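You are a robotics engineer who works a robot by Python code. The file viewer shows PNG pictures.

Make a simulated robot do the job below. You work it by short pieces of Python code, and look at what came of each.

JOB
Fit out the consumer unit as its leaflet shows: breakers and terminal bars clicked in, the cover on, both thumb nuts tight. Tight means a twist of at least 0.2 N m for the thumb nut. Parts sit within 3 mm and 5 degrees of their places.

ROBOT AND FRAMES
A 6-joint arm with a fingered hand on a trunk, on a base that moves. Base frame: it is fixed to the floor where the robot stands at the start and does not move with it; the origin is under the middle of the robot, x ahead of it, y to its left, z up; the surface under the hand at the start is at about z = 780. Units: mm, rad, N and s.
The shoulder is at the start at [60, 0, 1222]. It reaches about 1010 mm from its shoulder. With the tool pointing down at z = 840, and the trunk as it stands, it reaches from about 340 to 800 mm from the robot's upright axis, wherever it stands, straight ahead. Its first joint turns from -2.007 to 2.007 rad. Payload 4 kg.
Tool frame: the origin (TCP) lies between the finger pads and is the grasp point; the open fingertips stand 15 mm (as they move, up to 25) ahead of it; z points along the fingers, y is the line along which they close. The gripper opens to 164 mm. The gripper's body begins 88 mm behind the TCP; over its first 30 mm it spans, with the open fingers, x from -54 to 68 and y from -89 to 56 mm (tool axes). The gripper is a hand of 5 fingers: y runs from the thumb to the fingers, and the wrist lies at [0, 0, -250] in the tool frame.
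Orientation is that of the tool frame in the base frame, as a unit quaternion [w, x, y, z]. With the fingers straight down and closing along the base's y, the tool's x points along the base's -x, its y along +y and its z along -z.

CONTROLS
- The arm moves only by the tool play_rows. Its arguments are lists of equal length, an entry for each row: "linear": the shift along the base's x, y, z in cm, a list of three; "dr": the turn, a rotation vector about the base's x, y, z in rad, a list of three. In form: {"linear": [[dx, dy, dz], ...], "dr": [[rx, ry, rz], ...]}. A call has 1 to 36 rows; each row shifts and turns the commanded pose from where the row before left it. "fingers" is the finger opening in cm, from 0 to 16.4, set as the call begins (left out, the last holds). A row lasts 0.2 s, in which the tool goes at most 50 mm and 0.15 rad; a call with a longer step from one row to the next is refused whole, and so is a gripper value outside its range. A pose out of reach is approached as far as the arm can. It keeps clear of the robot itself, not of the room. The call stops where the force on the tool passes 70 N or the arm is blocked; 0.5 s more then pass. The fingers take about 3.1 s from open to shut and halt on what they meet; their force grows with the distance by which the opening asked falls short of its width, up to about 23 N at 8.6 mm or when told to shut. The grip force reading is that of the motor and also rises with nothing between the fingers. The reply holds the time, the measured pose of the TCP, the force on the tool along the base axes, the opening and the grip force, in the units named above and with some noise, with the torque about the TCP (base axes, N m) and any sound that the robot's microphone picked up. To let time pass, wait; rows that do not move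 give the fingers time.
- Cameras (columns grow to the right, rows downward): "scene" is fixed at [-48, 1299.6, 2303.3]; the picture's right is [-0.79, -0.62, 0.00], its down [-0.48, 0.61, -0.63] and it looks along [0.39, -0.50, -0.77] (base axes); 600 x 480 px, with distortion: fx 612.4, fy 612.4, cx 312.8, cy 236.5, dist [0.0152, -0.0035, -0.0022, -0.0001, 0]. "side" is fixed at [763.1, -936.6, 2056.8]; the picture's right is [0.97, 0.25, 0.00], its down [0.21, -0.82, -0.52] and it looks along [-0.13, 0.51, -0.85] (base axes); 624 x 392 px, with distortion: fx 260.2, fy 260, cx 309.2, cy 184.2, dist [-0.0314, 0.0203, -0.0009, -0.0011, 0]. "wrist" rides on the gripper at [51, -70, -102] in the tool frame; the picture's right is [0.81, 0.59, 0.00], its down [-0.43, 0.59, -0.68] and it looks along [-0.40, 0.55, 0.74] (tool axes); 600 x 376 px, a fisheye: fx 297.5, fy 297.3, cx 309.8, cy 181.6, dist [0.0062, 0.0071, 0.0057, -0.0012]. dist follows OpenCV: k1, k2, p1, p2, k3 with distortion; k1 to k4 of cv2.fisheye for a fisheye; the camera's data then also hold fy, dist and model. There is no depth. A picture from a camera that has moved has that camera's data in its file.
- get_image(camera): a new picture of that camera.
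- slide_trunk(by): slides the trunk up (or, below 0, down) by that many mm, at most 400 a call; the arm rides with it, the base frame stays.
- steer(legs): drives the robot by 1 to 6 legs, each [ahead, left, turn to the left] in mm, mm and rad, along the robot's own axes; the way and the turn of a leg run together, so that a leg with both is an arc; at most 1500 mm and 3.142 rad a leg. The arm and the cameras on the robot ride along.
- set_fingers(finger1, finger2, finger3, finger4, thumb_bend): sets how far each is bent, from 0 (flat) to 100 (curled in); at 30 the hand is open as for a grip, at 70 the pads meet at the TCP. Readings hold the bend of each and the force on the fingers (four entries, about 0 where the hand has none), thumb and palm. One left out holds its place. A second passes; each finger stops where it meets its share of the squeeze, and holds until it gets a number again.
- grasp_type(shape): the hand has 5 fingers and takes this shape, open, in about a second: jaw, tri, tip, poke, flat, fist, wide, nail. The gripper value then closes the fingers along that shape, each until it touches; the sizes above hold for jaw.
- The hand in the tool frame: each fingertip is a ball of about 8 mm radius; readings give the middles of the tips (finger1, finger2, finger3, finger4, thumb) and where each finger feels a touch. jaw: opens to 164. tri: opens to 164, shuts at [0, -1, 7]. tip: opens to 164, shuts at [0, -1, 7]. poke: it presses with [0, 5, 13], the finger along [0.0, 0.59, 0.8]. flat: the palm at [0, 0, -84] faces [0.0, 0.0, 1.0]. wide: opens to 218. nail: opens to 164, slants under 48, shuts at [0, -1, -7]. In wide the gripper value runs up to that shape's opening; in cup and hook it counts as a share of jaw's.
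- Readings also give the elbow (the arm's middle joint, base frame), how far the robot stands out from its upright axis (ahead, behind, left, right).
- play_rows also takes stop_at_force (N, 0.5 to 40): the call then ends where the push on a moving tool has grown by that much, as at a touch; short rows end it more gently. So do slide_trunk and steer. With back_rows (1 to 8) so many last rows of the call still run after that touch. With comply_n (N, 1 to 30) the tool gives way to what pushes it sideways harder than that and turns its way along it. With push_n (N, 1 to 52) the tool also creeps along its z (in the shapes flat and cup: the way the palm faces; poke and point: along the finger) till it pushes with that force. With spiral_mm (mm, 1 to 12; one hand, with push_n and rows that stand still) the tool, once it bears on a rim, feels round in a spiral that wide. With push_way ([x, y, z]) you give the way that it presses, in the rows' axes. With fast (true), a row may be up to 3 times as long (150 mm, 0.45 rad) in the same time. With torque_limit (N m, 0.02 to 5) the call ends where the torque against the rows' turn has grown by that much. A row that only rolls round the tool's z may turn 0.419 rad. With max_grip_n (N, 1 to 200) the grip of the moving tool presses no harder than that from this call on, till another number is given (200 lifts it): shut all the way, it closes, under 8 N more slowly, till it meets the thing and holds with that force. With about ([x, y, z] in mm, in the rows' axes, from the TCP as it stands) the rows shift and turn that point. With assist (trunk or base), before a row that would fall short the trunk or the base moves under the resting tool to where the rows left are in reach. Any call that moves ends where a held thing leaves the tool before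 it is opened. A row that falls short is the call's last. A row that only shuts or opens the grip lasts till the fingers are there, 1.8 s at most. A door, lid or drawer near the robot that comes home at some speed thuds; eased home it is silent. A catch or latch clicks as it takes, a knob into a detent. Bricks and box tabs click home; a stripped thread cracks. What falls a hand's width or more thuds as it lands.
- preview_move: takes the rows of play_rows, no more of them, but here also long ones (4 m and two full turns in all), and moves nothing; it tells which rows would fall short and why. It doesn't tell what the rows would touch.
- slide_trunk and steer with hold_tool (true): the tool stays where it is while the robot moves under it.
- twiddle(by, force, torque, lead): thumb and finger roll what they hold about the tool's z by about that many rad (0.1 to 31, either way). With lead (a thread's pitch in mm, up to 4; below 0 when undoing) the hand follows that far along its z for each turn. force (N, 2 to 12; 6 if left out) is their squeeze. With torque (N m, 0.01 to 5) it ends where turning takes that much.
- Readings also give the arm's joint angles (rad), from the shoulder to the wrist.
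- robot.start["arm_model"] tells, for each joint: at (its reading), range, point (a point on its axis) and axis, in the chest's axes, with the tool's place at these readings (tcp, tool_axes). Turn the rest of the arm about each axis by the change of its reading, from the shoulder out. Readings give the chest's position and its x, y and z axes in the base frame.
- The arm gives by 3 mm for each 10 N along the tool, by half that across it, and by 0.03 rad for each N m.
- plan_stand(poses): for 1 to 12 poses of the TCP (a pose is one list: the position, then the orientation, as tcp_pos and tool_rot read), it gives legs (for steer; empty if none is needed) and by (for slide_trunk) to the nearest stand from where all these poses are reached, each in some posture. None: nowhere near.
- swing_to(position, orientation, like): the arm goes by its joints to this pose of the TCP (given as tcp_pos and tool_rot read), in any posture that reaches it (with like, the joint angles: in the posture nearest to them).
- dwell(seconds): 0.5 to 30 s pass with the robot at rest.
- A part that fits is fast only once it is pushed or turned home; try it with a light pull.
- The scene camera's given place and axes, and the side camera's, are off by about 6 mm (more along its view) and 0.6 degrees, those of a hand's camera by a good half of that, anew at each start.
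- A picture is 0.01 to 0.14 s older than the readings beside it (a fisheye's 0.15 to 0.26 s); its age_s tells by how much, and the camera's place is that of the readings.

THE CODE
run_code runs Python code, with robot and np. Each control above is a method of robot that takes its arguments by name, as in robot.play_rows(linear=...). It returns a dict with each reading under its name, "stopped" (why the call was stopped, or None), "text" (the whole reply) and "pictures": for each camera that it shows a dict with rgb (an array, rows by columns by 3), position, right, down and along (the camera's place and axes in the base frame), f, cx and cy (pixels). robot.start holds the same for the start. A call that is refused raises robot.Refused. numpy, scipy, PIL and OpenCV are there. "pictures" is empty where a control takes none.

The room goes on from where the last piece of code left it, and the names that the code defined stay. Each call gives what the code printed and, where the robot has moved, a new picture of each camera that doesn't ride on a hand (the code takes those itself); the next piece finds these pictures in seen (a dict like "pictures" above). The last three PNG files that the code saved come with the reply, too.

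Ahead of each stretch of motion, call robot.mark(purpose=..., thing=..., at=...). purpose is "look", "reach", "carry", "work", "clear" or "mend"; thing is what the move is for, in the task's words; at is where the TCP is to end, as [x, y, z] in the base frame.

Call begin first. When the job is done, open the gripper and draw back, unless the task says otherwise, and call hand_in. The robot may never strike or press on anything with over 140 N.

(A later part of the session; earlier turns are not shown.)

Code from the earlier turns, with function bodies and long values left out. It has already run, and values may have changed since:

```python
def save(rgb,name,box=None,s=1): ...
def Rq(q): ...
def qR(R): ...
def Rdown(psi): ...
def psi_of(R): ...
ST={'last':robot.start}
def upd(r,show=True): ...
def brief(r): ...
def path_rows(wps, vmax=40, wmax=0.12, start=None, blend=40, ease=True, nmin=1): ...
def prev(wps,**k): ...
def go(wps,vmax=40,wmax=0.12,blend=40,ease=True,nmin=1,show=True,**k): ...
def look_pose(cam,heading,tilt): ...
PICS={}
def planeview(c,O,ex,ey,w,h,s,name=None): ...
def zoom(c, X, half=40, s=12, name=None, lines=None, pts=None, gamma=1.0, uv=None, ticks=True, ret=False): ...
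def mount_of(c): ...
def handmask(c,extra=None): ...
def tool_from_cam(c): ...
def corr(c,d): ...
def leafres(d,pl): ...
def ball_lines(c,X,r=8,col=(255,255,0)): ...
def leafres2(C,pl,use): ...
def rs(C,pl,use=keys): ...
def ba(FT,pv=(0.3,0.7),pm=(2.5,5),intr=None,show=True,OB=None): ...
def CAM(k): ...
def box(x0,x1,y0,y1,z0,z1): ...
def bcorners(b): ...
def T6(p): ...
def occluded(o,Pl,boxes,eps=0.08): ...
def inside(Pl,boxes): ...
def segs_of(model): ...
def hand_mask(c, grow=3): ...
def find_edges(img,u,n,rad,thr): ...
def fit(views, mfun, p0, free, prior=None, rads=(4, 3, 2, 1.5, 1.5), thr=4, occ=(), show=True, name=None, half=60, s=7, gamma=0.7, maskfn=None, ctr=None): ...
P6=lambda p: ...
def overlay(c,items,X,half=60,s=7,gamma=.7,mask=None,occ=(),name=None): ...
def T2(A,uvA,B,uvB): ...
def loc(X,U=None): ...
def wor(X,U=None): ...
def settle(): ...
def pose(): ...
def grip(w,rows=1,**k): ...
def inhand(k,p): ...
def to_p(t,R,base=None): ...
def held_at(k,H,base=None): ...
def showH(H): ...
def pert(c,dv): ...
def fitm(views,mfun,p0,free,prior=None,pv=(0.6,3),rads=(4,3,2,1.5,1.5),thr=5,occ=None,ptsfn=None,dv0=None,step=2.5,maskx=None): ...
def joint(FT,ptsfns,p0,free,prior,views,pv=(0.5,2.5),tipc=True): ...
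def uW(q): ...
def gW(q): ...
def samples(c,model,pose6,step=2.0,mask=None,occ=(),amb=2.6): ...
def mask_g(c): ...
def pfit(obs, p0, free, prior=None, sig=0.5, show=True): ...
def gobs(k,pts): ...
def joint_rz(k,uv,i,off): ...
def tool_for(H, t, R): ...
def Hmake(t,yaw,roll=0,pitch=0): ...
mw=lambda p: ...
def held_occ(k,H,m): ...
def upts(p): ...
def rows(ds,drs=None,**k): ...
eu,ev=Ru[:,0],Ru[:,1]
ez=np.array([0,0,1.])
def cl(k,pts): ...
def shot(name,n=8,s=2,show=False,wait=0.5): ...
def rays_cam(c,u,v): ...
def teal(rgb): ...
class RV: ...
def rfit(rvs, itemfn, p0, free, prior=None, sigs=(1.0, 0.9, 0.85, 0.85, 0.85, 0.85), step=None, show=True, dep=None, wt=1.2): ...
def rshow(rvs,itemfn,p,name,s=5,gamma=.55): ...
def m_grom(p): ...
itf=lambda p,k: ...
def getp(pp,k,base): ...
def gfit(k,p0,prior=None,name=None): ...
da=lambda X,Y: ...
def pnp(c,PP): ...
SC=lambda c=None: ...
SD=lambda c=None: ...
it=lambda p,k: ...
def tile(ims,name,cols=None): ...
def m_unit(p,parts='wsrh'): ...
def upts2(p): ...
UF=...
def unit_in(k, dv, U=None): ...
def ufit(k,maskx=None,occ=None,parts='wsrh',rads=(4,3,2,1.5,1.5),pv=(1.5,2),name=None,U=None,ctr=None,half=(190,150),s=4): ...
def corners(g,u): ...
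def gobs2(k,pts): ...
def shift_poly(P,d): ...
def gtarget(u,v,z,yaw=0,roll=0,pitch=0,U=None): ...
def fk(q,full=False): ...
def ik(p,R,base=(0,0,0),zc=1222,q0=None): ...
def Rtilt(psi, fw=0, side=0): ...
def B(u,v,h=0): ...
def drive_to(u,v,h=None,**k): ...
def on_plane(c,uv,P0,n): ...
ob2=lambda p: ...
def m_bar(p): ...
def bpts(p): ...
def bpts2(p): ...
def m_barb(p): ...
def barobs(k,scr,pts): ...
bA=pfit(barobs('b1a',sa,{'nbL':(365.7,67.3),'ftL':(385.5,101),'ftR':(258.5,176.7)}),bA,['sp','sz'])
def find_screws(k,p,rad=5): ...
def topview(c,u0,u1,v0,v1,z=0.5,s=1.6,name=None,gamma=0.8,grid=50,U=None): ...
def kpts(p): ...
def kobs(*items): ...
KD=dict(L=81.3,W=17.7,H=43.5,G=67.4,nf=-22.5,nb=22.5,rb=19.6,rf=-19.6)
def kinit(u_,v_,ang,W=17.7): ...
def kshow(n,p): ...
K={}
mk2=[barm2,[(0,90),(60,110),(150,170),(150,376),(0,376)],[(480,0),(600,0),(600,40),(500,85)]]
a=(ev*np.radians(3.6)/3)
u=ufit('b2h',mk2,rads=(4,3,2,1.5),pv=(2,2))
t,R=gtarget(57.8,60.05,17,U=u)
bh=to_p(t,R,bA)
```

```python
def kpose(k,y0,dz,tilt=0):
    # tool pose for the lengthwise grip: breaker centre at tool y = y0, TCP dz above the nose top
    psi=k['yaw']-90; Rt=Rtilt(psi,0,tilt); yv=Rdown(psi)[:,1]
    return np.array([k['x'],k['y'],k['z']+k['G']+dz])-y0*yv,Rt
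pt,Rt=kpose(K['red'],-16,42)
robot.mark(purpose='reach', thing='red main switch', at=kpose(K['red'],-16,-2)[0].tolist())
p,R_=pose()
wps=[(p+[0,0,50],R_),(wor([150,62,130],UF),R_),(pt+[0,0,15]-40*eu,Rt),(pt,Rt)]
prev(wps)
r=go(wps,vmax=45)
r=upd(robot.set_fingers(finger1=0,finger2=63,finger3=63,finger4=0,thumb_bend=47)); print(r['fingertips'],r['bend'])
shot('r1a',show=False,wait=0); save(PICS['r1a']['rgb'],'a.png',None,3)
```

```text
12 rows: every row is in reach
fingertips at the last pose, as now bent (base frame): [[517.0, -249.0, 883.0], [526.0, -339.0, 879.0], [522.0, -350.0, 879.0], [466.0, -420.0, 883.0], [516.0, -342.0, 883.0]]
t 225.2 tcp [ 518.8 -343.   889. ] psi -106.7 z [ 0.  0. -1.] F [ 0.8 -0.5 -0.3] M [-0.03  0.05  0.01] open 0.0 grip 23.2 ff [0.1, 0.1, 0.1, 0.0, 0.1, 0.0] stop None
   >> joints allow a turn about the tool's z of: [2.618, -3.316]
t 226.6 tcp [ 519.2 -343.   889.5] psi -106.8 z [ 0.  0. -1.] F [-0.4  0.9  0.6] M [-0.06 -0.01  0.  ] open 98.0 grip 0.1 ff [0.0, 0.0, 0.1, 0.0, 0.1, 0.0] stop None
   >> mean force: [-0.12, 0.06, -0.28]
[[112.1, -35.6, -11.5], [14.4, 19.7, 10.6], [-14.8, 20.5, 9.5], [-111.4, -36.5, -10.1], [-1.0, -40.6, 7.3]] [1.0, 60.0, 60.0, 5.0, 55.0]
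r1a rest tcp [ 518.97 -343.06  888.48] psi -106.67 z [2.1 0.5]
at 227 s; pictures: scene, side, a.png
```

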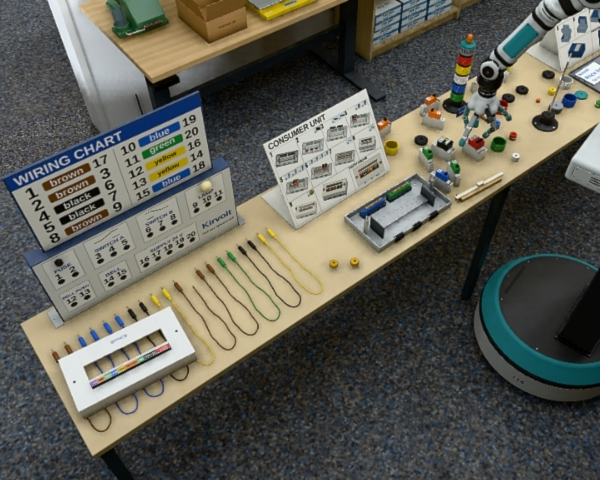

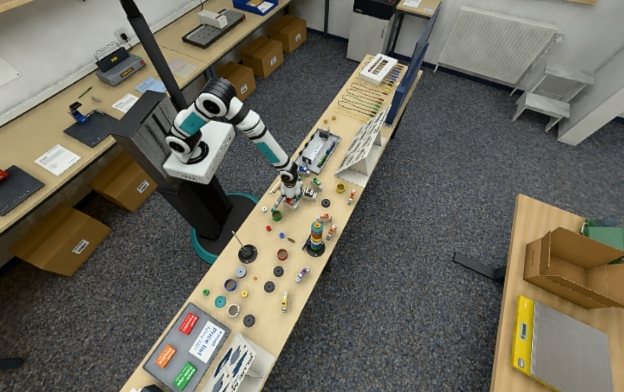

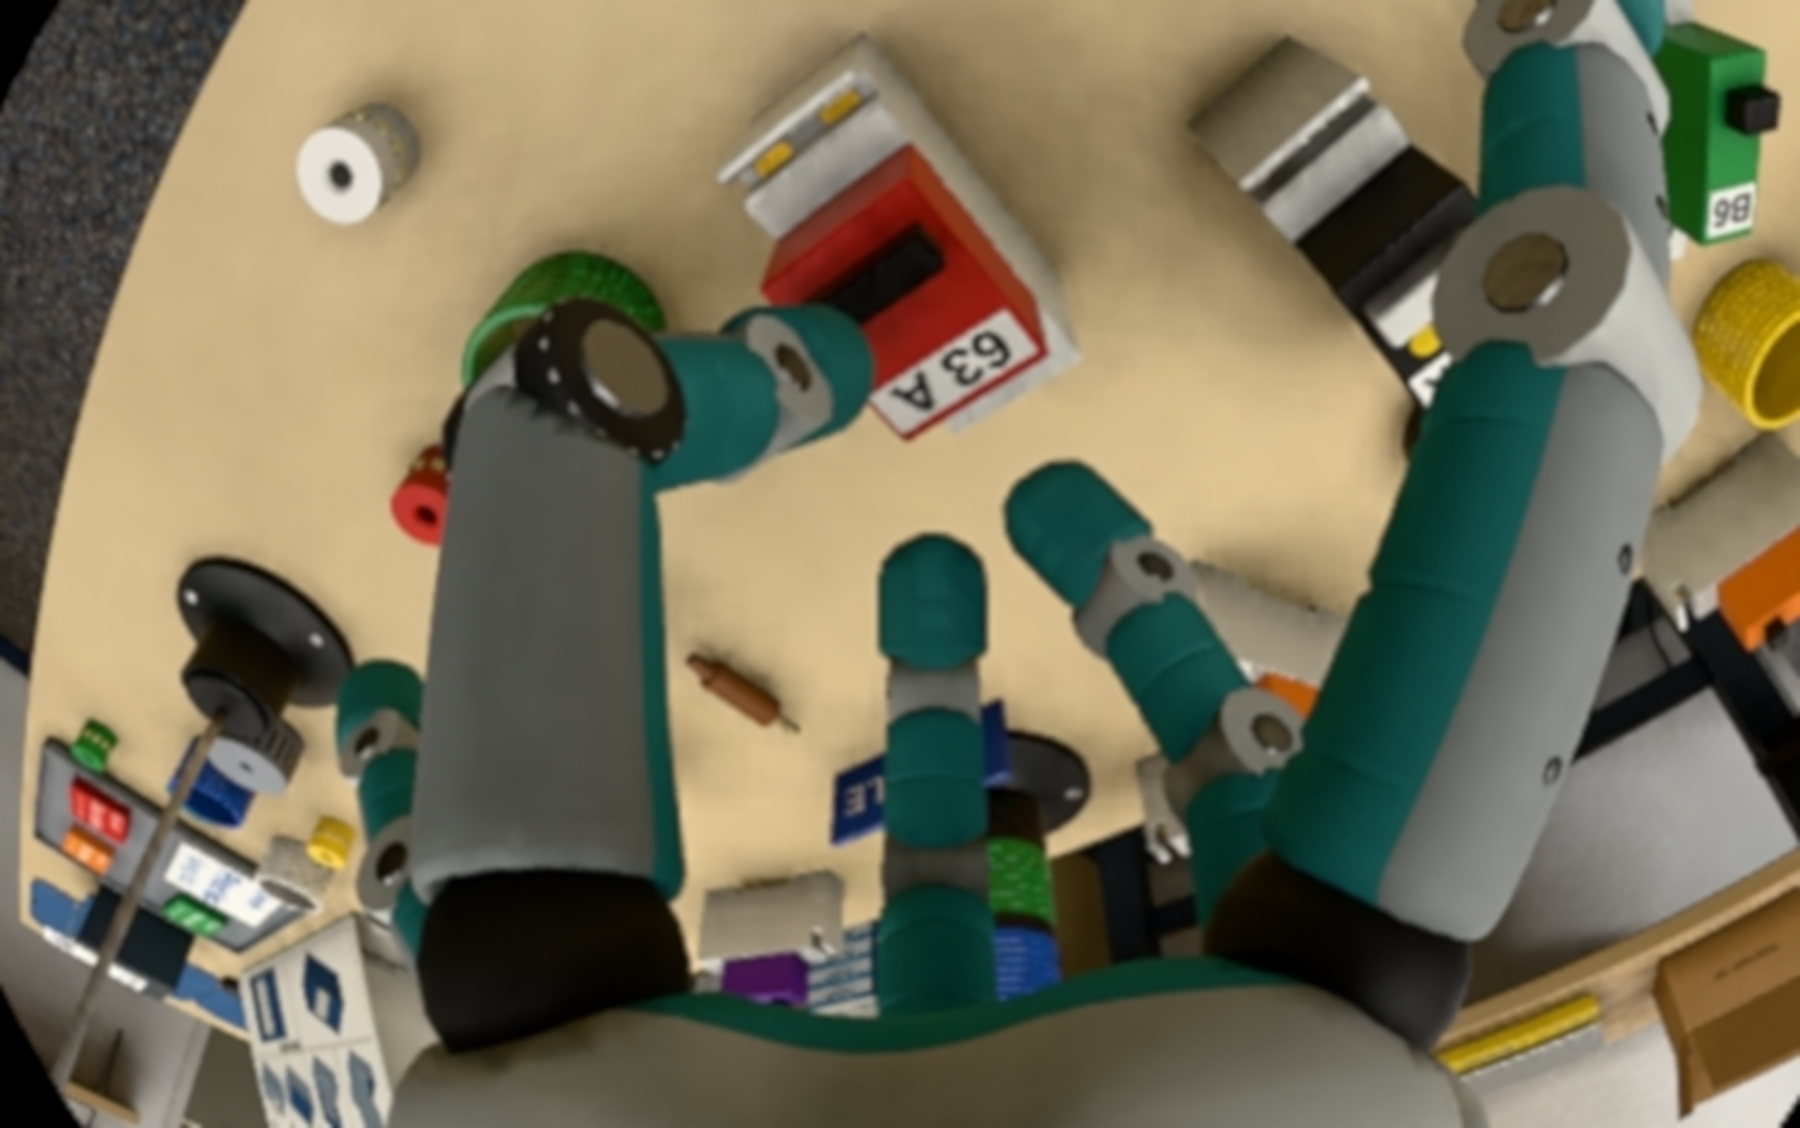

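```python
import inspect
c=shot('r1b',show=True)
print(ST['last']['text'])
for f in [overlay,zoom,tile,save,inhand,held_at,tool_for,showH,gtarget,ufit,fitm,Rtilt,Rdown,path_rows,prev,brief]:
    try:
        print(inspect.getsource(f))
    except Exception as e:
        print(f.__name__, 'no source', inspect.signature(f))
```

```text
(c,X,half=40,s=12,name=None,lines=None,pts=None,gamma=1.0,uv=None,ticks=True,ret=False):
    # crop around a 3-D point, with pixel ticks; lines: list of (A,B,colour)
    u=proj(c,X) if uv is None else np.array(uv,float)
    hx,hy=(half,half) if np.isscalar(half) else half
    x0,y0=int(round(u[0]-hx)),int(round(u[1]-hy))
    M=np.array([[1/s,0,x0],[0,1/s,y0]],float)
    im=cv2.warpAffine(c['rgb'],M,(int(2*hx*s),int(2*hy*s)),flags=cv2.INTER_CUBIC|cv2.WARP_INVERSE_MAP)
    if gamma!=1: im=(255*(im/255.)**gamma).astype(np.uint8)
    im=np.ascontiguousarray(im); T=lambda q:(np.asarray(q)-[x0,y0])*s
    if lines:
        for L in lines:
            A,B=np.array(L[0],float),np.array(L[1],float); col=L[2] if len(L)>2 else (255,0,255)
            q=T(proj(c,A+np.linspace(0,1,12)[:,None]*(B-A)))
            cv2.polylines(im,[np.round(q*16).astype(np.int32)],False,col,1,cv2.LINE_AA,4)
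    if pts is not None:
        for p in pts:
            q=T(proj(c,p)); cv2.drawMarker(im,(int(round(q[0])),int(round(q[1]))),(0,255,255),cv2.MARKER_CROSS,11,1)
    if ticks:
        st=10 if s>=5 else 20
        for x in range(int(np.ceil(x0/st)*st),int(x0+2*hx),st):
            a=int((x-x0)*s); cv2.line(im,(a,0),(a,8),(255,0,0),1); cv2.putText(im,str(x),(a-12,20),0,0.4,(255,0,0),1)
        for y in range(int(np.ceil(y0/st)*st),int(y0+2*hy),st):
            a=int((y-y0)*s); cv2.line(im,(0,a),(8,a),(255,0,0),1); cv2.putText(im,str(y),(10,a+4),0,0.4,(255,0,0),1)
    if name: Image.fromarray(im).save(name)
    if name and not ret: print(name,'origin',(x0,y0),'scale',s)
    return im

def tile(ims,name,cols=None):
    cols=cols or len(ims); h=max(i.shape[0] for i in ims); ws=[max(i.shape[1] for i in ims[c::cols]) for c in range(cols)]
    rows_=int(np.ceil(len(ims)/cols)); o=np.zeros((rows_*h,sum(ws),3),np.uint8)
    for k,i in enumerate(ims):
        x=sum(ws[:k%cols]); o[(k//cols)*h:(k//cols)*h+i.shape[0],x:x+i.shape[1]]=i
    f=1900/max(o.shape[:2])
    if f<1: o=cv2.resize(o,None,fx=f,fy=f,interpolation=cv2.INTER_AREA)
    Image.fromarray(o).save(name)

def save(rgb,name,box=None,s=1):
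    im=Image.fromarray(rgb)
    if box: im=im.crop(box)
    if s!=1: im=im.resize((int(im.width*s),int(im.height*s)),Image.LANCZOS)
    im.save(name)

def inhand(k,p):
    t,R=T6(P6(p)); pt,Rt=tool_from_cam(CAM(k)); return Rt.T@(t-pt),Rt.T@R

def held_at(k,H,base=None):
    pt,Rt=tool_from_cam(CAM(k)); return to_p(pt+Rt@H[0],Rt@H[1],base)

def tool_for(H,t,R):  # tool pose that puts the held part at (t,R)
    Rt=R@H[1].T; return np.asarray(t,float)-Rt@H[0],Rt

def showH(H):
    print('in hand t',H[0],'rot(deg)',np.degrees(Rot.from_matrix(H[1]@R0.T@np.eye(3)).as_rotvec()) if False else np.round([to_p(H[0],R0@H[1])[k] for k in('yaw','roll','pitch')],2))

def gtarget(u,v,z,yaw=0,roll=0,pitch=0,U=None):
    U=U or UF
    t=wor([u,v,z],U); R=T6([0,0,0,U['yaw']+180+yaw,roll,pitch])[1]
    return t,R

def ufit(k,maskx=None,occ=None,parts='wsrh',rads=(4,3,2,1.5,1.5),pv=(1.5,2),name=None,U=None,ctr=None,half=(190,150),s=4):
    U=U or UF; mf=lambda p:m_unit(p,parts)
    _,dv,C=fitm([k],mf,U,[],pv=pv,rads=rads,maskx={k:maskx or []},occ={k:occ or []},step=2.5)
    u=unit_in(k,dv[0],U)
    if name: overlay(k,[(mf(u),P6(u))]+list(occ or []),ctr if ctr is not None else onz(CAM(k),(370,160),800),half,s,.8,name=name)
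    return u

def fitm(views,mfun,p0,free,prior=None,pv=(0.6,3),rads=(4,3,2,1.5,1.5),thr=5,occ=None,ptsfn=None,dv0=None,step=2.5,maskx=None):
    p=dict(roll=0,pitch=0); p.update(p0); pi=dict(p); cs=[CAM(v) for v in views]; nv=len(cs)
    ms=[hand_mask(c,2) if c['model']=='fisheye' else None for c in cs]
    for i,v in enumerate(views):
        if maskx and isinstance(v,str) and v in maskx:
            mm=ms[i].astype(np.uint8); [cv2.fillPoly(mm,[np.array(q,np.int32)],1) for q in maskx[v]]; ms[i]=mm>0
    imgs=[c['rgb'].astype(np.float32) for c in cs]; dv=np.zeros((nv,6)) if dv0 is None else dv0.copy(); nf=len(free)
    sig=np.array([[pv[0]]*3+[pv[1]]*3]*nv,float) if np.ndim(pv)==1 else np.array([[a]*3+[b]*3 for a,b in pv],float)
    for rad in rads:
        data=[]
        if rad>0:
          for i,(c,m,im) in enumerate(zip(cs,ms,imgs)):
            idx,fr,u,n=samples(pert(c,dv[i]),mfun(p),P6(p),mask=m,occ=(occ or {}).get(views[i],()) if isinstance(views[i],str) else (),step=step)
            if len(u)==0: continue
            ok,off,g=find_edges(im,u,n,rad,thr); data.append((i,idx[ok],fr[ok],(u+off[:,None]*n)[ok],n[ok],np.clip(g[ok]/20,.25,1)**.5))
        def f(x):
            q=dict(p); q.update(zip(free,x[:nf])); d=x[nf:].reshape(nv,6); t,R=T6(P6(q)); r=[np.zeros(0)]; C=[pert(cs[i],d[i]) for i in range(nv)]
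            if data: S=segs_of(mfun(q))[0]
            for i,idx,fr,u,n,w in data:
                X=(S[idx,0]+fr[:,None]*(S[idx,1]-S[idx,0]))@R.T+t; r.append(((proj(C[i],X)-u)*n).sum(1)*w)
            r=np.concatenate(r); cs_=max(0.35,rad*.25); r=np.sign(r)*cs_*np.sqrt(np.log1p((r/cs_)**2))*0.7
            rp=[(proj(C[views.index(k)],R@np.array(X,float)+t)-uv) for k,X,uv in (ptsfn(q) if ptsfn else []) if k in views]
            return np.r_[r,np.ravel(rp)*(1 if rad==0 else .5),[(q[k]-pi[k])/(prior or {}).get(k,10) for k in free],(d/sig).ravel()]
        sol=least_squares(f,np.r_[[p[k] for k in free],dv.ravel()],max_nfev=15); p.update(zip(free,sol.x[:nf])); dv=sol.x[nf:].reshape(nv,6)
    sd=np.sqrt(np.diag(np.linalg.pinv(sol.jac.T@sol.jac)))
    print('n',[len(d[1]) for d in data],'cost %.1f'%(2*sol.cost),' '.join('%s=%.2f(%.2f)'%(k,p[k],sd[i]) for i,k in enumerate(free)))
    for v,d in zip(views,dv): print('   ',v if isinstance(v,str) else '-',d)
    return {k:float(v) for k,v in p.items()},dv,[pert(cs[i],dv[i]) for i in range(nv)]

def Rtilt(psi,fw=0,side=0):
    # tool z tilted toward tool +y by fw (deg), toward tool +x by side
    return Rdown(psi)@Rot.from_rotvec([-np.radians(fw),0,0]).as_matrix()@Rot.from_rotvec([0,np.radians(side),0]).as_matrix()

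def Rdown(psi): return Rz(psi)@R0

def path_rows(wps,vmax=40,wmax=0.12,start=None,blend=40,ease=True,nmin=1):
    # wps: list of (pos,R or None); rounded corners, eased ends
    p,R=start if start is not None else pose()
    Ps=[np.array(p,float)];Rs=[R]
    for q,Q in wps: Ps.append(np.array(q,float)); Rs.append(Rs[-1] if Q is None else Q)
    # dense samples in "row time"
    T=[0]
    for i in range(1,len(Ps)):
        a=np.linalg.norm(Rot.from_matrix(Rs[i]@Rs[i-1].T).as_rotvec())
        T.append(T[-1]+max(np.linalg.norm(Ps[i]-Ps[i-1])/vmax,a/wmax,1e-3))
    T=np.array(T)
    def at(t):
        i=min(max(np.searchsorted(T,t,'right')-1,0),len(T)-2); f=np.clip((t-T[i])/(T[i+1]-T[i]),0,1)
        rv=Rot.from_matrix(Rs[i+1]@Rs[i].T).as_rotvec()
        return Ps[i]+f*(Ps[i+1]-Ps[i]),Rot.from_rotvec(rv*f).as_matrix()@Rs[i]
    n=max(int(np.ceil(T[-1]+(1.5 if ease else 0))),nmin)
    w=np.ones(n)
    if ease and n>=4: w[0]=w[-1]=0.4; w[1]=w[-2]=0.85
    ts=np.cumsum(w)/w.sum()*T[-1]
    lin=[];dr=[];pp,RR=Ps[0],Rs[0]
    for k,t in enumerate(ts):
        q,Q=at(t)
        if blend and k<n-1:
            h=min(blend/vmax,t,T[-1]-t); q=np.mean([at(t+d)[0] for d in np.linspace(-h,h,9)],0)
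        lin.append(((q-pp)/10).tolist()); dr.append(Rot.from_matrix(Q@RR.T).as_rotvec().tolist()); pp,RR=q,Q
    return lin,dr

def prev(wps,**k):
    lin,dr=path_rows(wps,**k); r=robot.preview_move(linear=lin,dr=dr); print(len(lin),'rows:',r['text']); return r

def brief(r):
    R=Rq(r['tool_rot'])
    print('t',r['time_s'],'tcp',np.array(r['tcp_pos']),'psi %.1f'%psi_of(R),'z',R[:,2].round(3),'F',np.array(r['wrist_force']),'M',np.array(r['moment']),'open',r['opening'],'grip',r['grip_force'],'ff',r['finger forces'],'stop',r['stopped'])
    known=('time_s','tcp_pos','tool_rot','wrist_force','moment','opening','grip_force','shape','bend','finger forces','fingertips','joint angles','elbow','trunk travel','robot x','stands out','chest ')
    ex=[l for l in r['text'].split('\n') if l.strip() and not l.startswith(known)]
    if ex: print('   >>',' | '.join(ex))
at 227 s; pictures: scene, side, r1b.png
```

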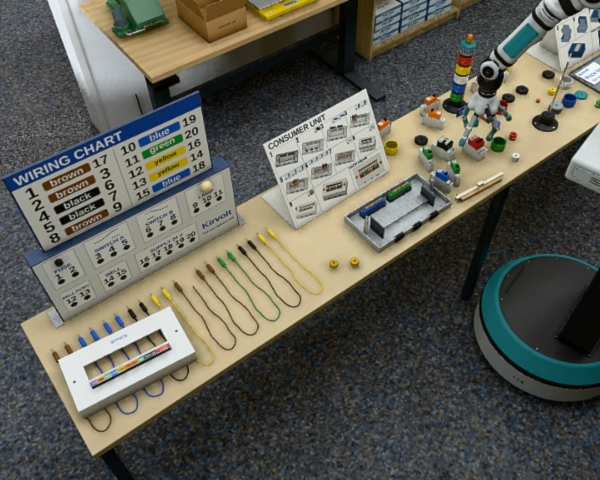

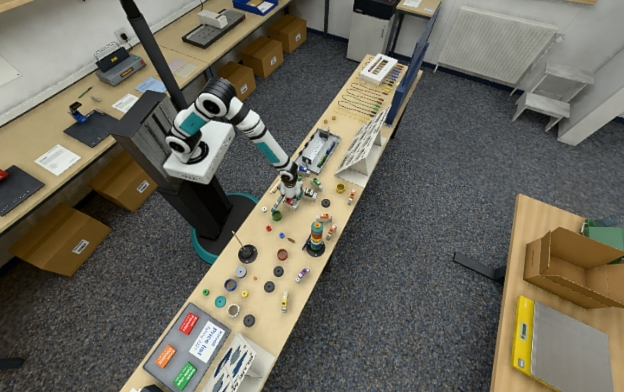

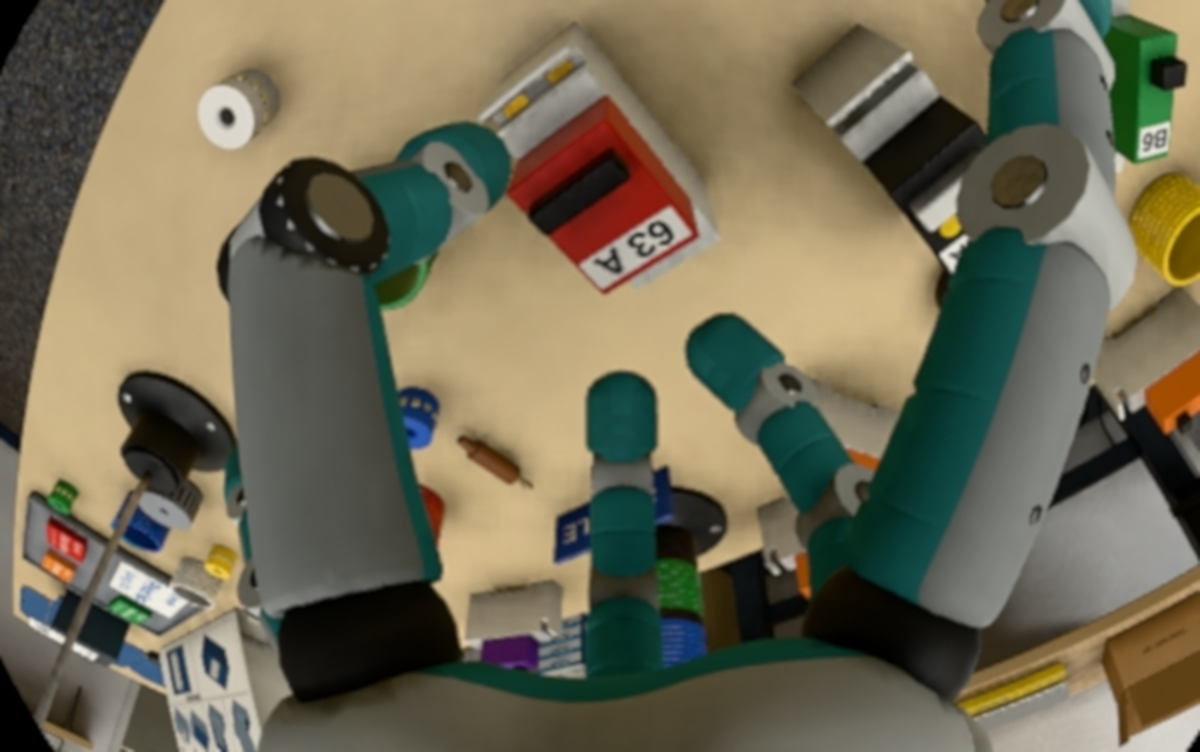

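```python
print(ST['last']['text'])
c=PICS['r1b']
zoom(c,None,(75,80),7,'z1.png',uv=(298,80))
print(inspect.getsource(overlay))
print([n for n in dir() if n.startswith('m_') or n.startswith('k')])
```

```text
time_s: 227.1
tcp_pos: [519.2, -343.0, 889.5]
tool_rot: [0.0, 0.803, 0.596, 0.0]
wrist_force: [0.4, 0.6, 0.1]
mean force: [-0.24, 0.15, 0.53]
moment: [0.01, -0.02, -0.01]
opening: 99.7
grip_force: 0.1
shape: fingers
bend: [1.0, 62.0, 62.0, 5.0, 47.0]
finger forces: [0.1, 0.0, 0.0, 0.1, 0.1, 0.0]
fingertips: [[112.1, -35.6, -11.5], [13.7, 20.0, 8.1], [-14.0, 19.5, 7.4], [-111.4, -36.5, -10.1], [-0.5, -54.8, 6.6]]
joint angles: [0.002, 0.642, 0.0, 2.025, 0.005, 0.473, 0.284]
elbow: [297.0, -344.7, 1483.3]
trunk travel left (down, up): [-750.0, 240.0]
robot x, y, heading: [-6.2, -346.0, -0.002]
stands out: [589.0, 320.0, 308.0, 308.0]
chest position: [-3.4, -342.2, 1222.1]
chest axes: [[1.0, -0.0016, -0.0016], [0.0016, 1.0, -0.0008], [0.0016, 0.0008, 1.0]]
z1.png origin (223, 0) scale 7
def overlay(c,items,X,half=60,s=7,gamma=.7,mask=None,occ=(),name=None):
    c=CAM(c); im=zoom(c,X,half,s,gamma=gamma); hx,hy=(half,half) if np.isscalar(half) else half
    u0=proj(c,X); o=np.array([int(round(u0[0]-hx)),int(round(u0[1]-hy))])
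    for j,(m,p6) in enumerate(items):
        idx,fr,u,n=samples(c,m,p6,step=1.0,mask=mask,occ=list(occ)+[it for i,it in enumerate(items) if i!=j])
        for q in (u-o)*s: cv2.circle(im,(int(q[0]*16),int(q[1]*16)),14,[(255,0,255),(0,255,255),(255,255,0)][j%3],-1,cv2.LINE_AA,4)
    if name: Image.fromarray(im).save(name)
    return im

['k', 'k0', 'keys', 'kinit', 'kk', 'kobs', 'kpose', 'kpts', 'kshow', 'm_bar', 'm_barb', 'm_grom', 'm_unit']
at 227 s; pictures: z1.png
```

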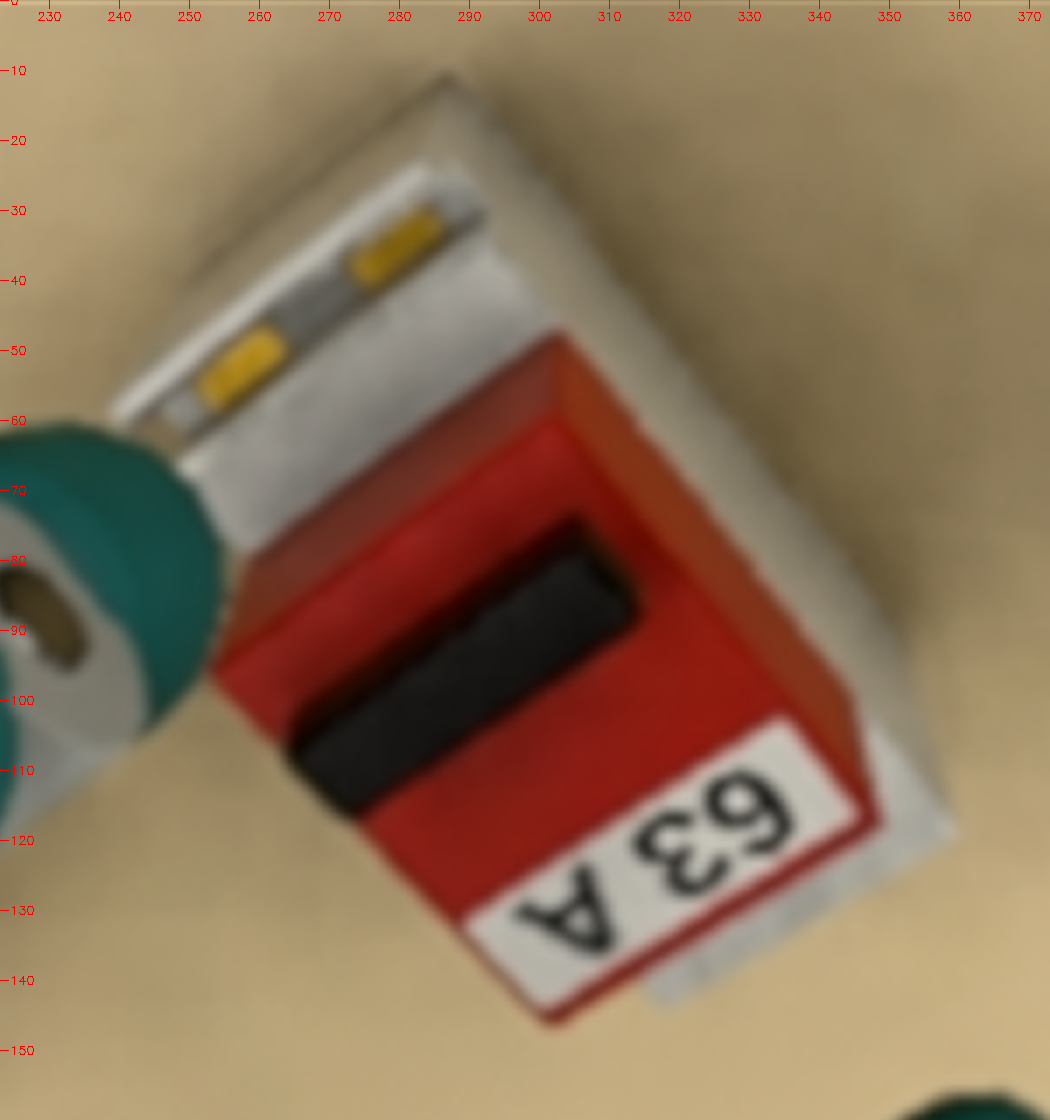

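```python
pts={'ftp':(302,59.5),'ftm':(252.5,96.5),'btp':(349.3,117.5),'btm':(301.8,147),'fnp':(302.8,46.5),'fbp':(287,9.8),'bsp':(360.3,119),'fsm':(238,59),'fsp':(283.8,22.5)}
p=pfit(kobs(('r1b',pts)),K['red'],['x','y','yaw'])
p=pfit(kobs(('r1b',pts)),K['red'],['x','y','yaw','z','W','nf','nb'],prior=dict(z=1.0))
```

```text
pfit x=507.21(0.11) y=-335.09(0.11) yaw=-15.67(0.18) res [0.4, -1.1, -1.3, 0.3, 1.2, 0.7, -0.3, 1.4, 0.2, -0.9, 0.8, 0.2, 0.4, 0.2, -0.5, 0.3, -0.6, -0.2]
pfit x=507.28(0.18) y=-335.01(0.27) yaw=-15.60(0.18) z=780.01(0.66) W=34.90(0.27) nf=-22.11(0.24) nb=21.87(0.38) res [0.3, -0.3, -0.0, 0.1, 0.1, -0.0, -0.2, 0.1, 0.1, -0.2, 0.4, 0.5, 0.0, 0.2, 0.2, -0.3, -1.0, 0.1]
at 227 s; pictures: none, as the robot has not moved
```

```python
KD.update(nf=-22.0,nb=22.0)
for k_ in K.values(): k_.update(nf=-22.0,nb=22.0)
def m_k(p,tog=False):
    L,W,H,G=p['L']/2,p['W']/2,p['H'],p['G']
    B=[box(-L,p['rf'],-W,W,0,H),box(p['rb'],L,-W,W,0,H)] if False else [box(-L,L,-W,W,0,H)]
    B.append(box(p['nf'],p['nb'],-W+.5,W-.5,H,G))
    if tog: B.append(box(-15,-8,-W+2,W-2,G,G+8))
    return B
def kpts(p):
    L,W,H,G,nf,nb=p['L']/2,p['W']/2,p['H'],p['G'],p['nf'],p['nb']; n=W-.5
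    d={}
    for s,nm in((1,'p'),(-1,'m')):
        d.update({'bb'+nm:(L,s*W,0),'fb'+nm:(-L,s*W,0),'bs'+nm:(L,s*W,H),'fs'+nm:(-L,s*W,H),'bn'+nm:(nb,s*n,H),'fn'+nm:(nf,s*n,H),'bt'+nm:(nb,s*n,G),'ft'+nm:(nf,s*n,G),'br'+nm:(p['rb'],s*W,0),'fr'+nm:(p['rf'],s*W,0)})
    return d
p=pfit(kobs(('r1b',pts)),K['red'],['x','y','yaw','z'],prior=dict(z=1.0))
K['red']=p; kshow('red',p)
def hand_pts(tips):
    out=[]
    for i,t in enumerate(tips):
        t=np.array(t,float); az=np.radians([-18,54,126,198,270][i]); e=np.array([np.cos(az),np.sin(az),0])
        B=e*45+[0,0,-95]; r=t@e; L1,L2=64,48; d=np.hypot(r-45,t[2]+95); a=np.arccos(np.clip((L1*L1+d*d-L2*L2)/(2*L1*d),-1,1)); th=np.arctan2(r-45,t[2]+95)+a
        Kn=B+L1*(np.sin(th)*e+np.cos(th)*np.array([0,0,1]))
        for A_,B_,r0,r1 in ((t,Kn,8,11),(Kn,B,11,12)):
            for f_ in np.linspace(0,1,12): out.append((i,*(A_+f_*(B_-A_)),r0+f_*(r1-r0)))
    return np.array(out)
def clear(p,R,tips,obs,show=True,thr=12):
    hp=hand_pts(tips); X=hp[:,1:4]@R.T+p; res=[]
    for nm,(bs,p6) in obs.items():
        t,Q=T6(p6); Y=(X-t)@Q
        d=np.min([np.linalg.norm(np.maximum(np.maximum(b[0]-Y,Y-b[1]),0),axis=1) for b in bs],0)-hp[:,4]
        for i in range(5):
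            m=d[hp[:,0]==i].min()
            if m<thr: res.append((nm,['f1','f2','f3','f4','th'][i],round(float(m),1)))
    if show: print('clear:',res)
    return res
K['black']=kinit(315,110,90,35.7)
c=PICS['r1b']
a=overlay('r1b',[(m_k(K['red'],True),P6(K['red']))],[K['red']['x'],K['red']['y'],820],(75,80),5,1.0)
b=zoom(c,None,(55,85),6,uv=(445,85))
tile([a,b],'z1.png')
```

```text
pfit x=507.24(0.14) y=-335.15(0.19) yaw=-15.65(0.18) z=779.73(0.45) res [0.2, -0.0, 0.1, 0.0, -0.2, 0.2, -0.2, 0.0, -0.0, 0.1, 0.8, 0.2, 0.3, -0.2, -0.3, 0.1, -0.5, -0.3]
red u 405.7 v 47.5 ang 88.6
at 227 s; pictures: z1.png
```

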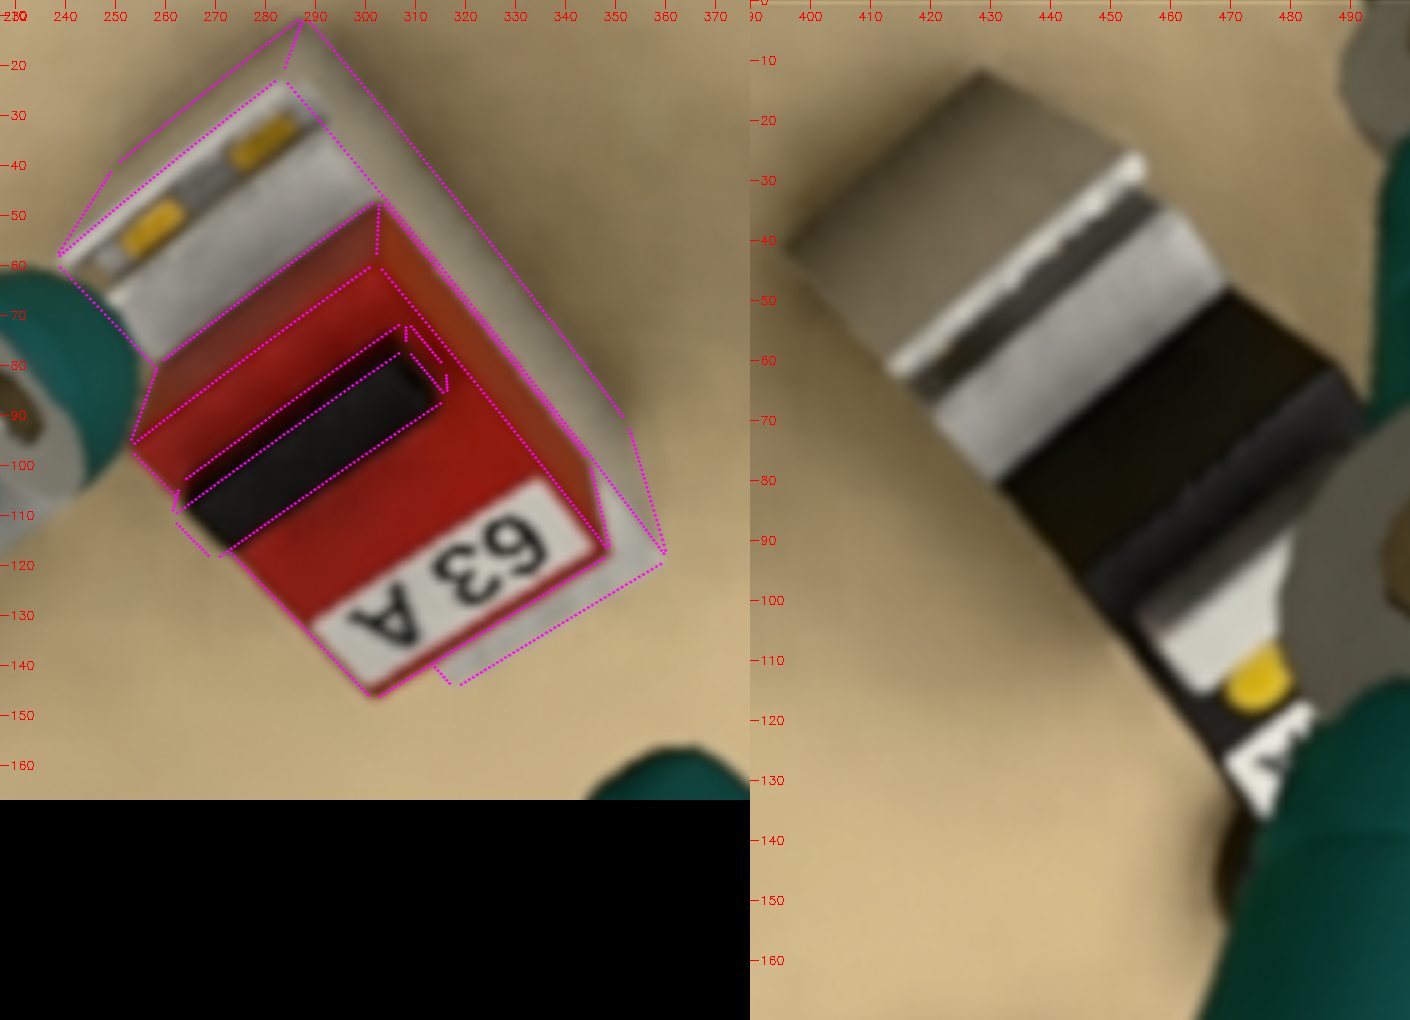

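```python
K['black']=pfit(kobs(('r1b',{'fbp':(428.5,11),'fbm':(395,41),'fsp':(454.5,24.5),'fsm':(412.3,60.5),'fnp':(470,47.5),'fnm':(431,80.5),'ftp':(488.5,61),'ftm':(446,96.5)})),K['black'],['x','y','yaw','z'],prior=dict(z=1.0))
kshow('black',K['black'])
K['greenA']=kinit(235,110,65); K['orange1']=kinit(215,315,185); K['orange2']=kinit(405,240,-55); K['orange3']=kinit(447,305,180); K['purple']=kinit(700,280,-15)
def OBS(skip=()):
    o={n:(m_k(k,True),P6(k)) for n,k in K.items() if n not in skip}
    B=m_unit(UF)[0]+[box(s*140-7,s*140+7,-11,4,0,66) for s in(-1,1)]+[box(s*140-3,s*140+3,-8,1,0,85) for s in(-1,1)]+[box(-110,110,54,66,0,42)]
    o['unit']=(B,P6(UF))
    o['misc']=([box(523,573,247,297,0,310),box(500,590,205,235,0,60),box(730,740,-20,-10,0,300),box(187,397,-100,-67,0,45)],P6(UF))
    return o
tips=ST['last']['fingertips']
p,R=kpose(K['red'],-17.5,-6)
print(p,psi_of(R),pose()[0]); clear(p,R,tips,OBS())
prev([(p,R)],vmax=15)
```

```text
pfit x=589.77(0.38) y=-261.61(0.22) yaw=-3.90(0.36) z=780.85(0.63) res [1.2, -0.2, 0.1, 0.8, 0.4, 0.1, 0.6, 0.7, -0.0, -0.7, -0.4, -0.2, -0.0, -0.9, -1.6, 0.3]
black u 314.2 v 109.4 ang 100.3
[ 524.09 -339.87  841.13] -105.64672118943588 [ 518.97 -343.06  888.37]
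clear: [('red', 'f2', 1.8), ('red', 'f3', 2.5), ('red', 'th', 3.3)]
5 rows: every row is in reach
fingertips at the last pose, as now bent (base frame): [[520.0, -222.0, 851.0], [547.0, -332.0, 832.0], [540.0, -359.0, 832.0], [459.0, -437.0, 851.0], [471.0, -325.0, 834.0]]
at 227 s; pictures: scene, side
```

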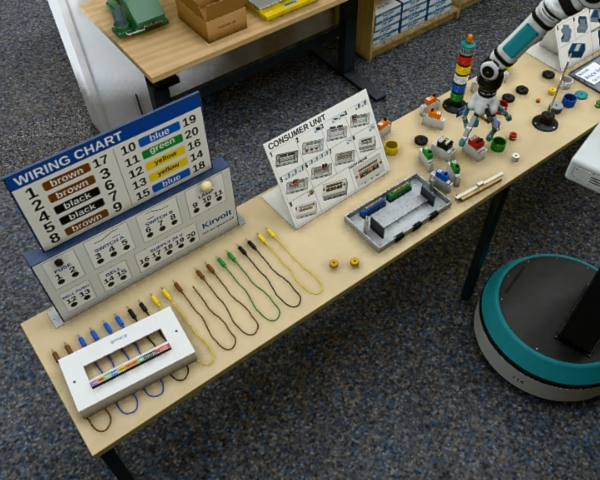

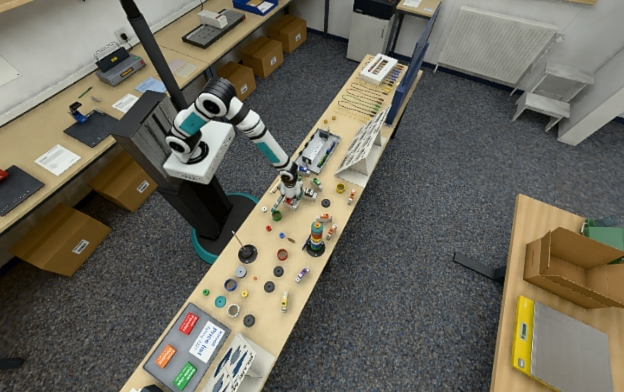

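```python
p,R=kpose(K['red'],-17.5,-4.0)
robot.mark(purpose='reach',thing='red main switch',at=p.round().tolist())
p0,_=pose()
r=go([(p+[0,0,22],R),(p,R)],vmax=15,blend=10)
r=upd(robot.set_fingers(finger2=80,finger3=80,thumb_bend=66))
print(r['bend'],r['fingertips'])
c=shot('r2',show=True); r=ST['last']; print(r['bend'],r['fingertips'])
```

```text
t 228.4 tcp [ 525.3 -339.8  841.3] psi -105.9 z [-0.  0. -1.] F [ 0.2 -0.2 -0.7] M [0.   0.04 0.03] open 99.7 grip 0.1 ff [0.0, 0.1, 0.0, 0.0, 0.0, 0.0] stop None
   >> joints allow a turn about the tool's z of: [2.618, -3.316]
t 229.5 tcp [ 522.6 -339.7  844.9] psi -105.9 z [-0.02  0.01 -1.  ] F [-1.4 -0.1  6.6] M [0.15 0.56 0.04] open 99.4 grip 14.1 ff [0.0, 6.1, 6.5, 0.0, 15.2, 0.0] stop None
   >> mean force: [-0.81, -0.07, 2.44] | touch: [-, [4.8, 5.2, 1.8], [-5.1, 4.7, 2.0], -, [0.2, -44.2, 16.2]]
[1.0, 71.0, 71.0, 5.0, 60.0] [[112.1, -35.6, -11.5], [7.1, 8.8, 2.3], [-7.4, 9.0, 2.0], [-111.4, -36.5, -10.1], [-0.1, -47.6, 14.0]]
t 230.0 tcp [ 522.7 -339.7  844.8] psi -105.9 z [-0.02  0.01 -1.  ] F [-1.   0.4  6.6] M [0.15 0.57 0.06] open 99.4 grip 14.8 ff [0.0, 5.9, 6.5, 0.0, 15.3, 0.0] stop None
   >> mean force: [-1.99, -0.02, 6.51] | touch: [-, [5.2, 4.2, 1.8], [-4.7, 3.7, 2.4], -, [-0.1, -43.6, 16.2]]
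r2 rest tcp [ 524.09 -339.57  843.61] psi -105.94 z [-18.9   4.6]
[1.0, 71.0, 71.0, 5.0, 60.0] [[112.1, -35.6, -11.5], [7.1, 8.8, 2.3], [-7.4, 9.0, 2.0], [-111.4, -36.5, -10.1], [-0.1, -47.6, 14.0]]
at 230 s; pictures: scene, side, r2.png
```

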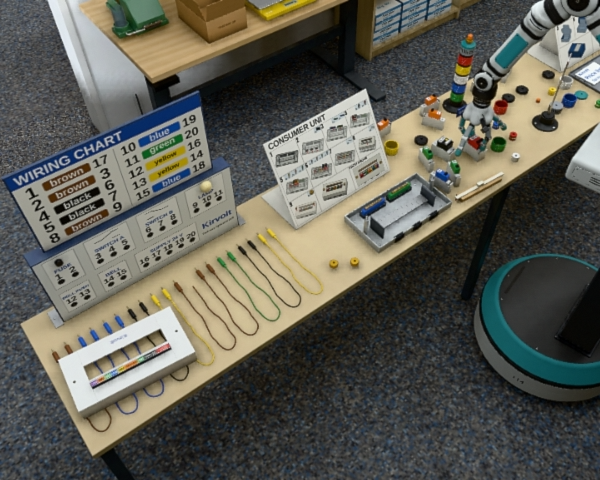

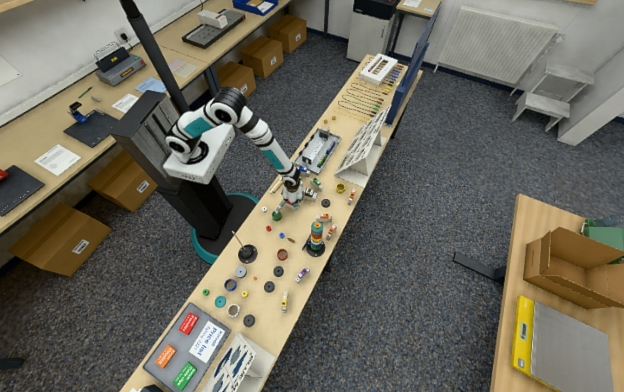

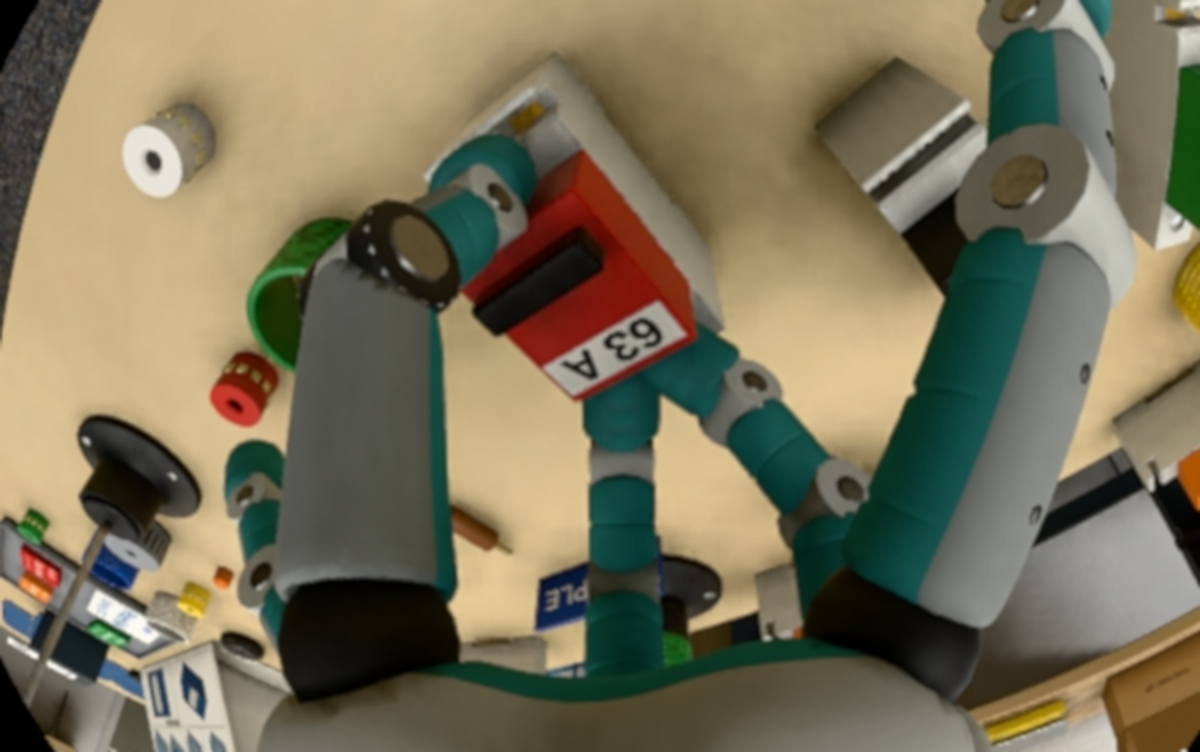

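```python
c=PICS['r2']
a=overlay('r2',[(m_k(K['red'],True),P6(K['red']))],[K['red']['x'],K['red']['y'],820],(90,95),5,1.0)
b=zoom(c,None,(85,95),6,uv=(290,110))
tile([a,b],'z1.png')
```

```text
at 230 s; pictures: z1.png
```

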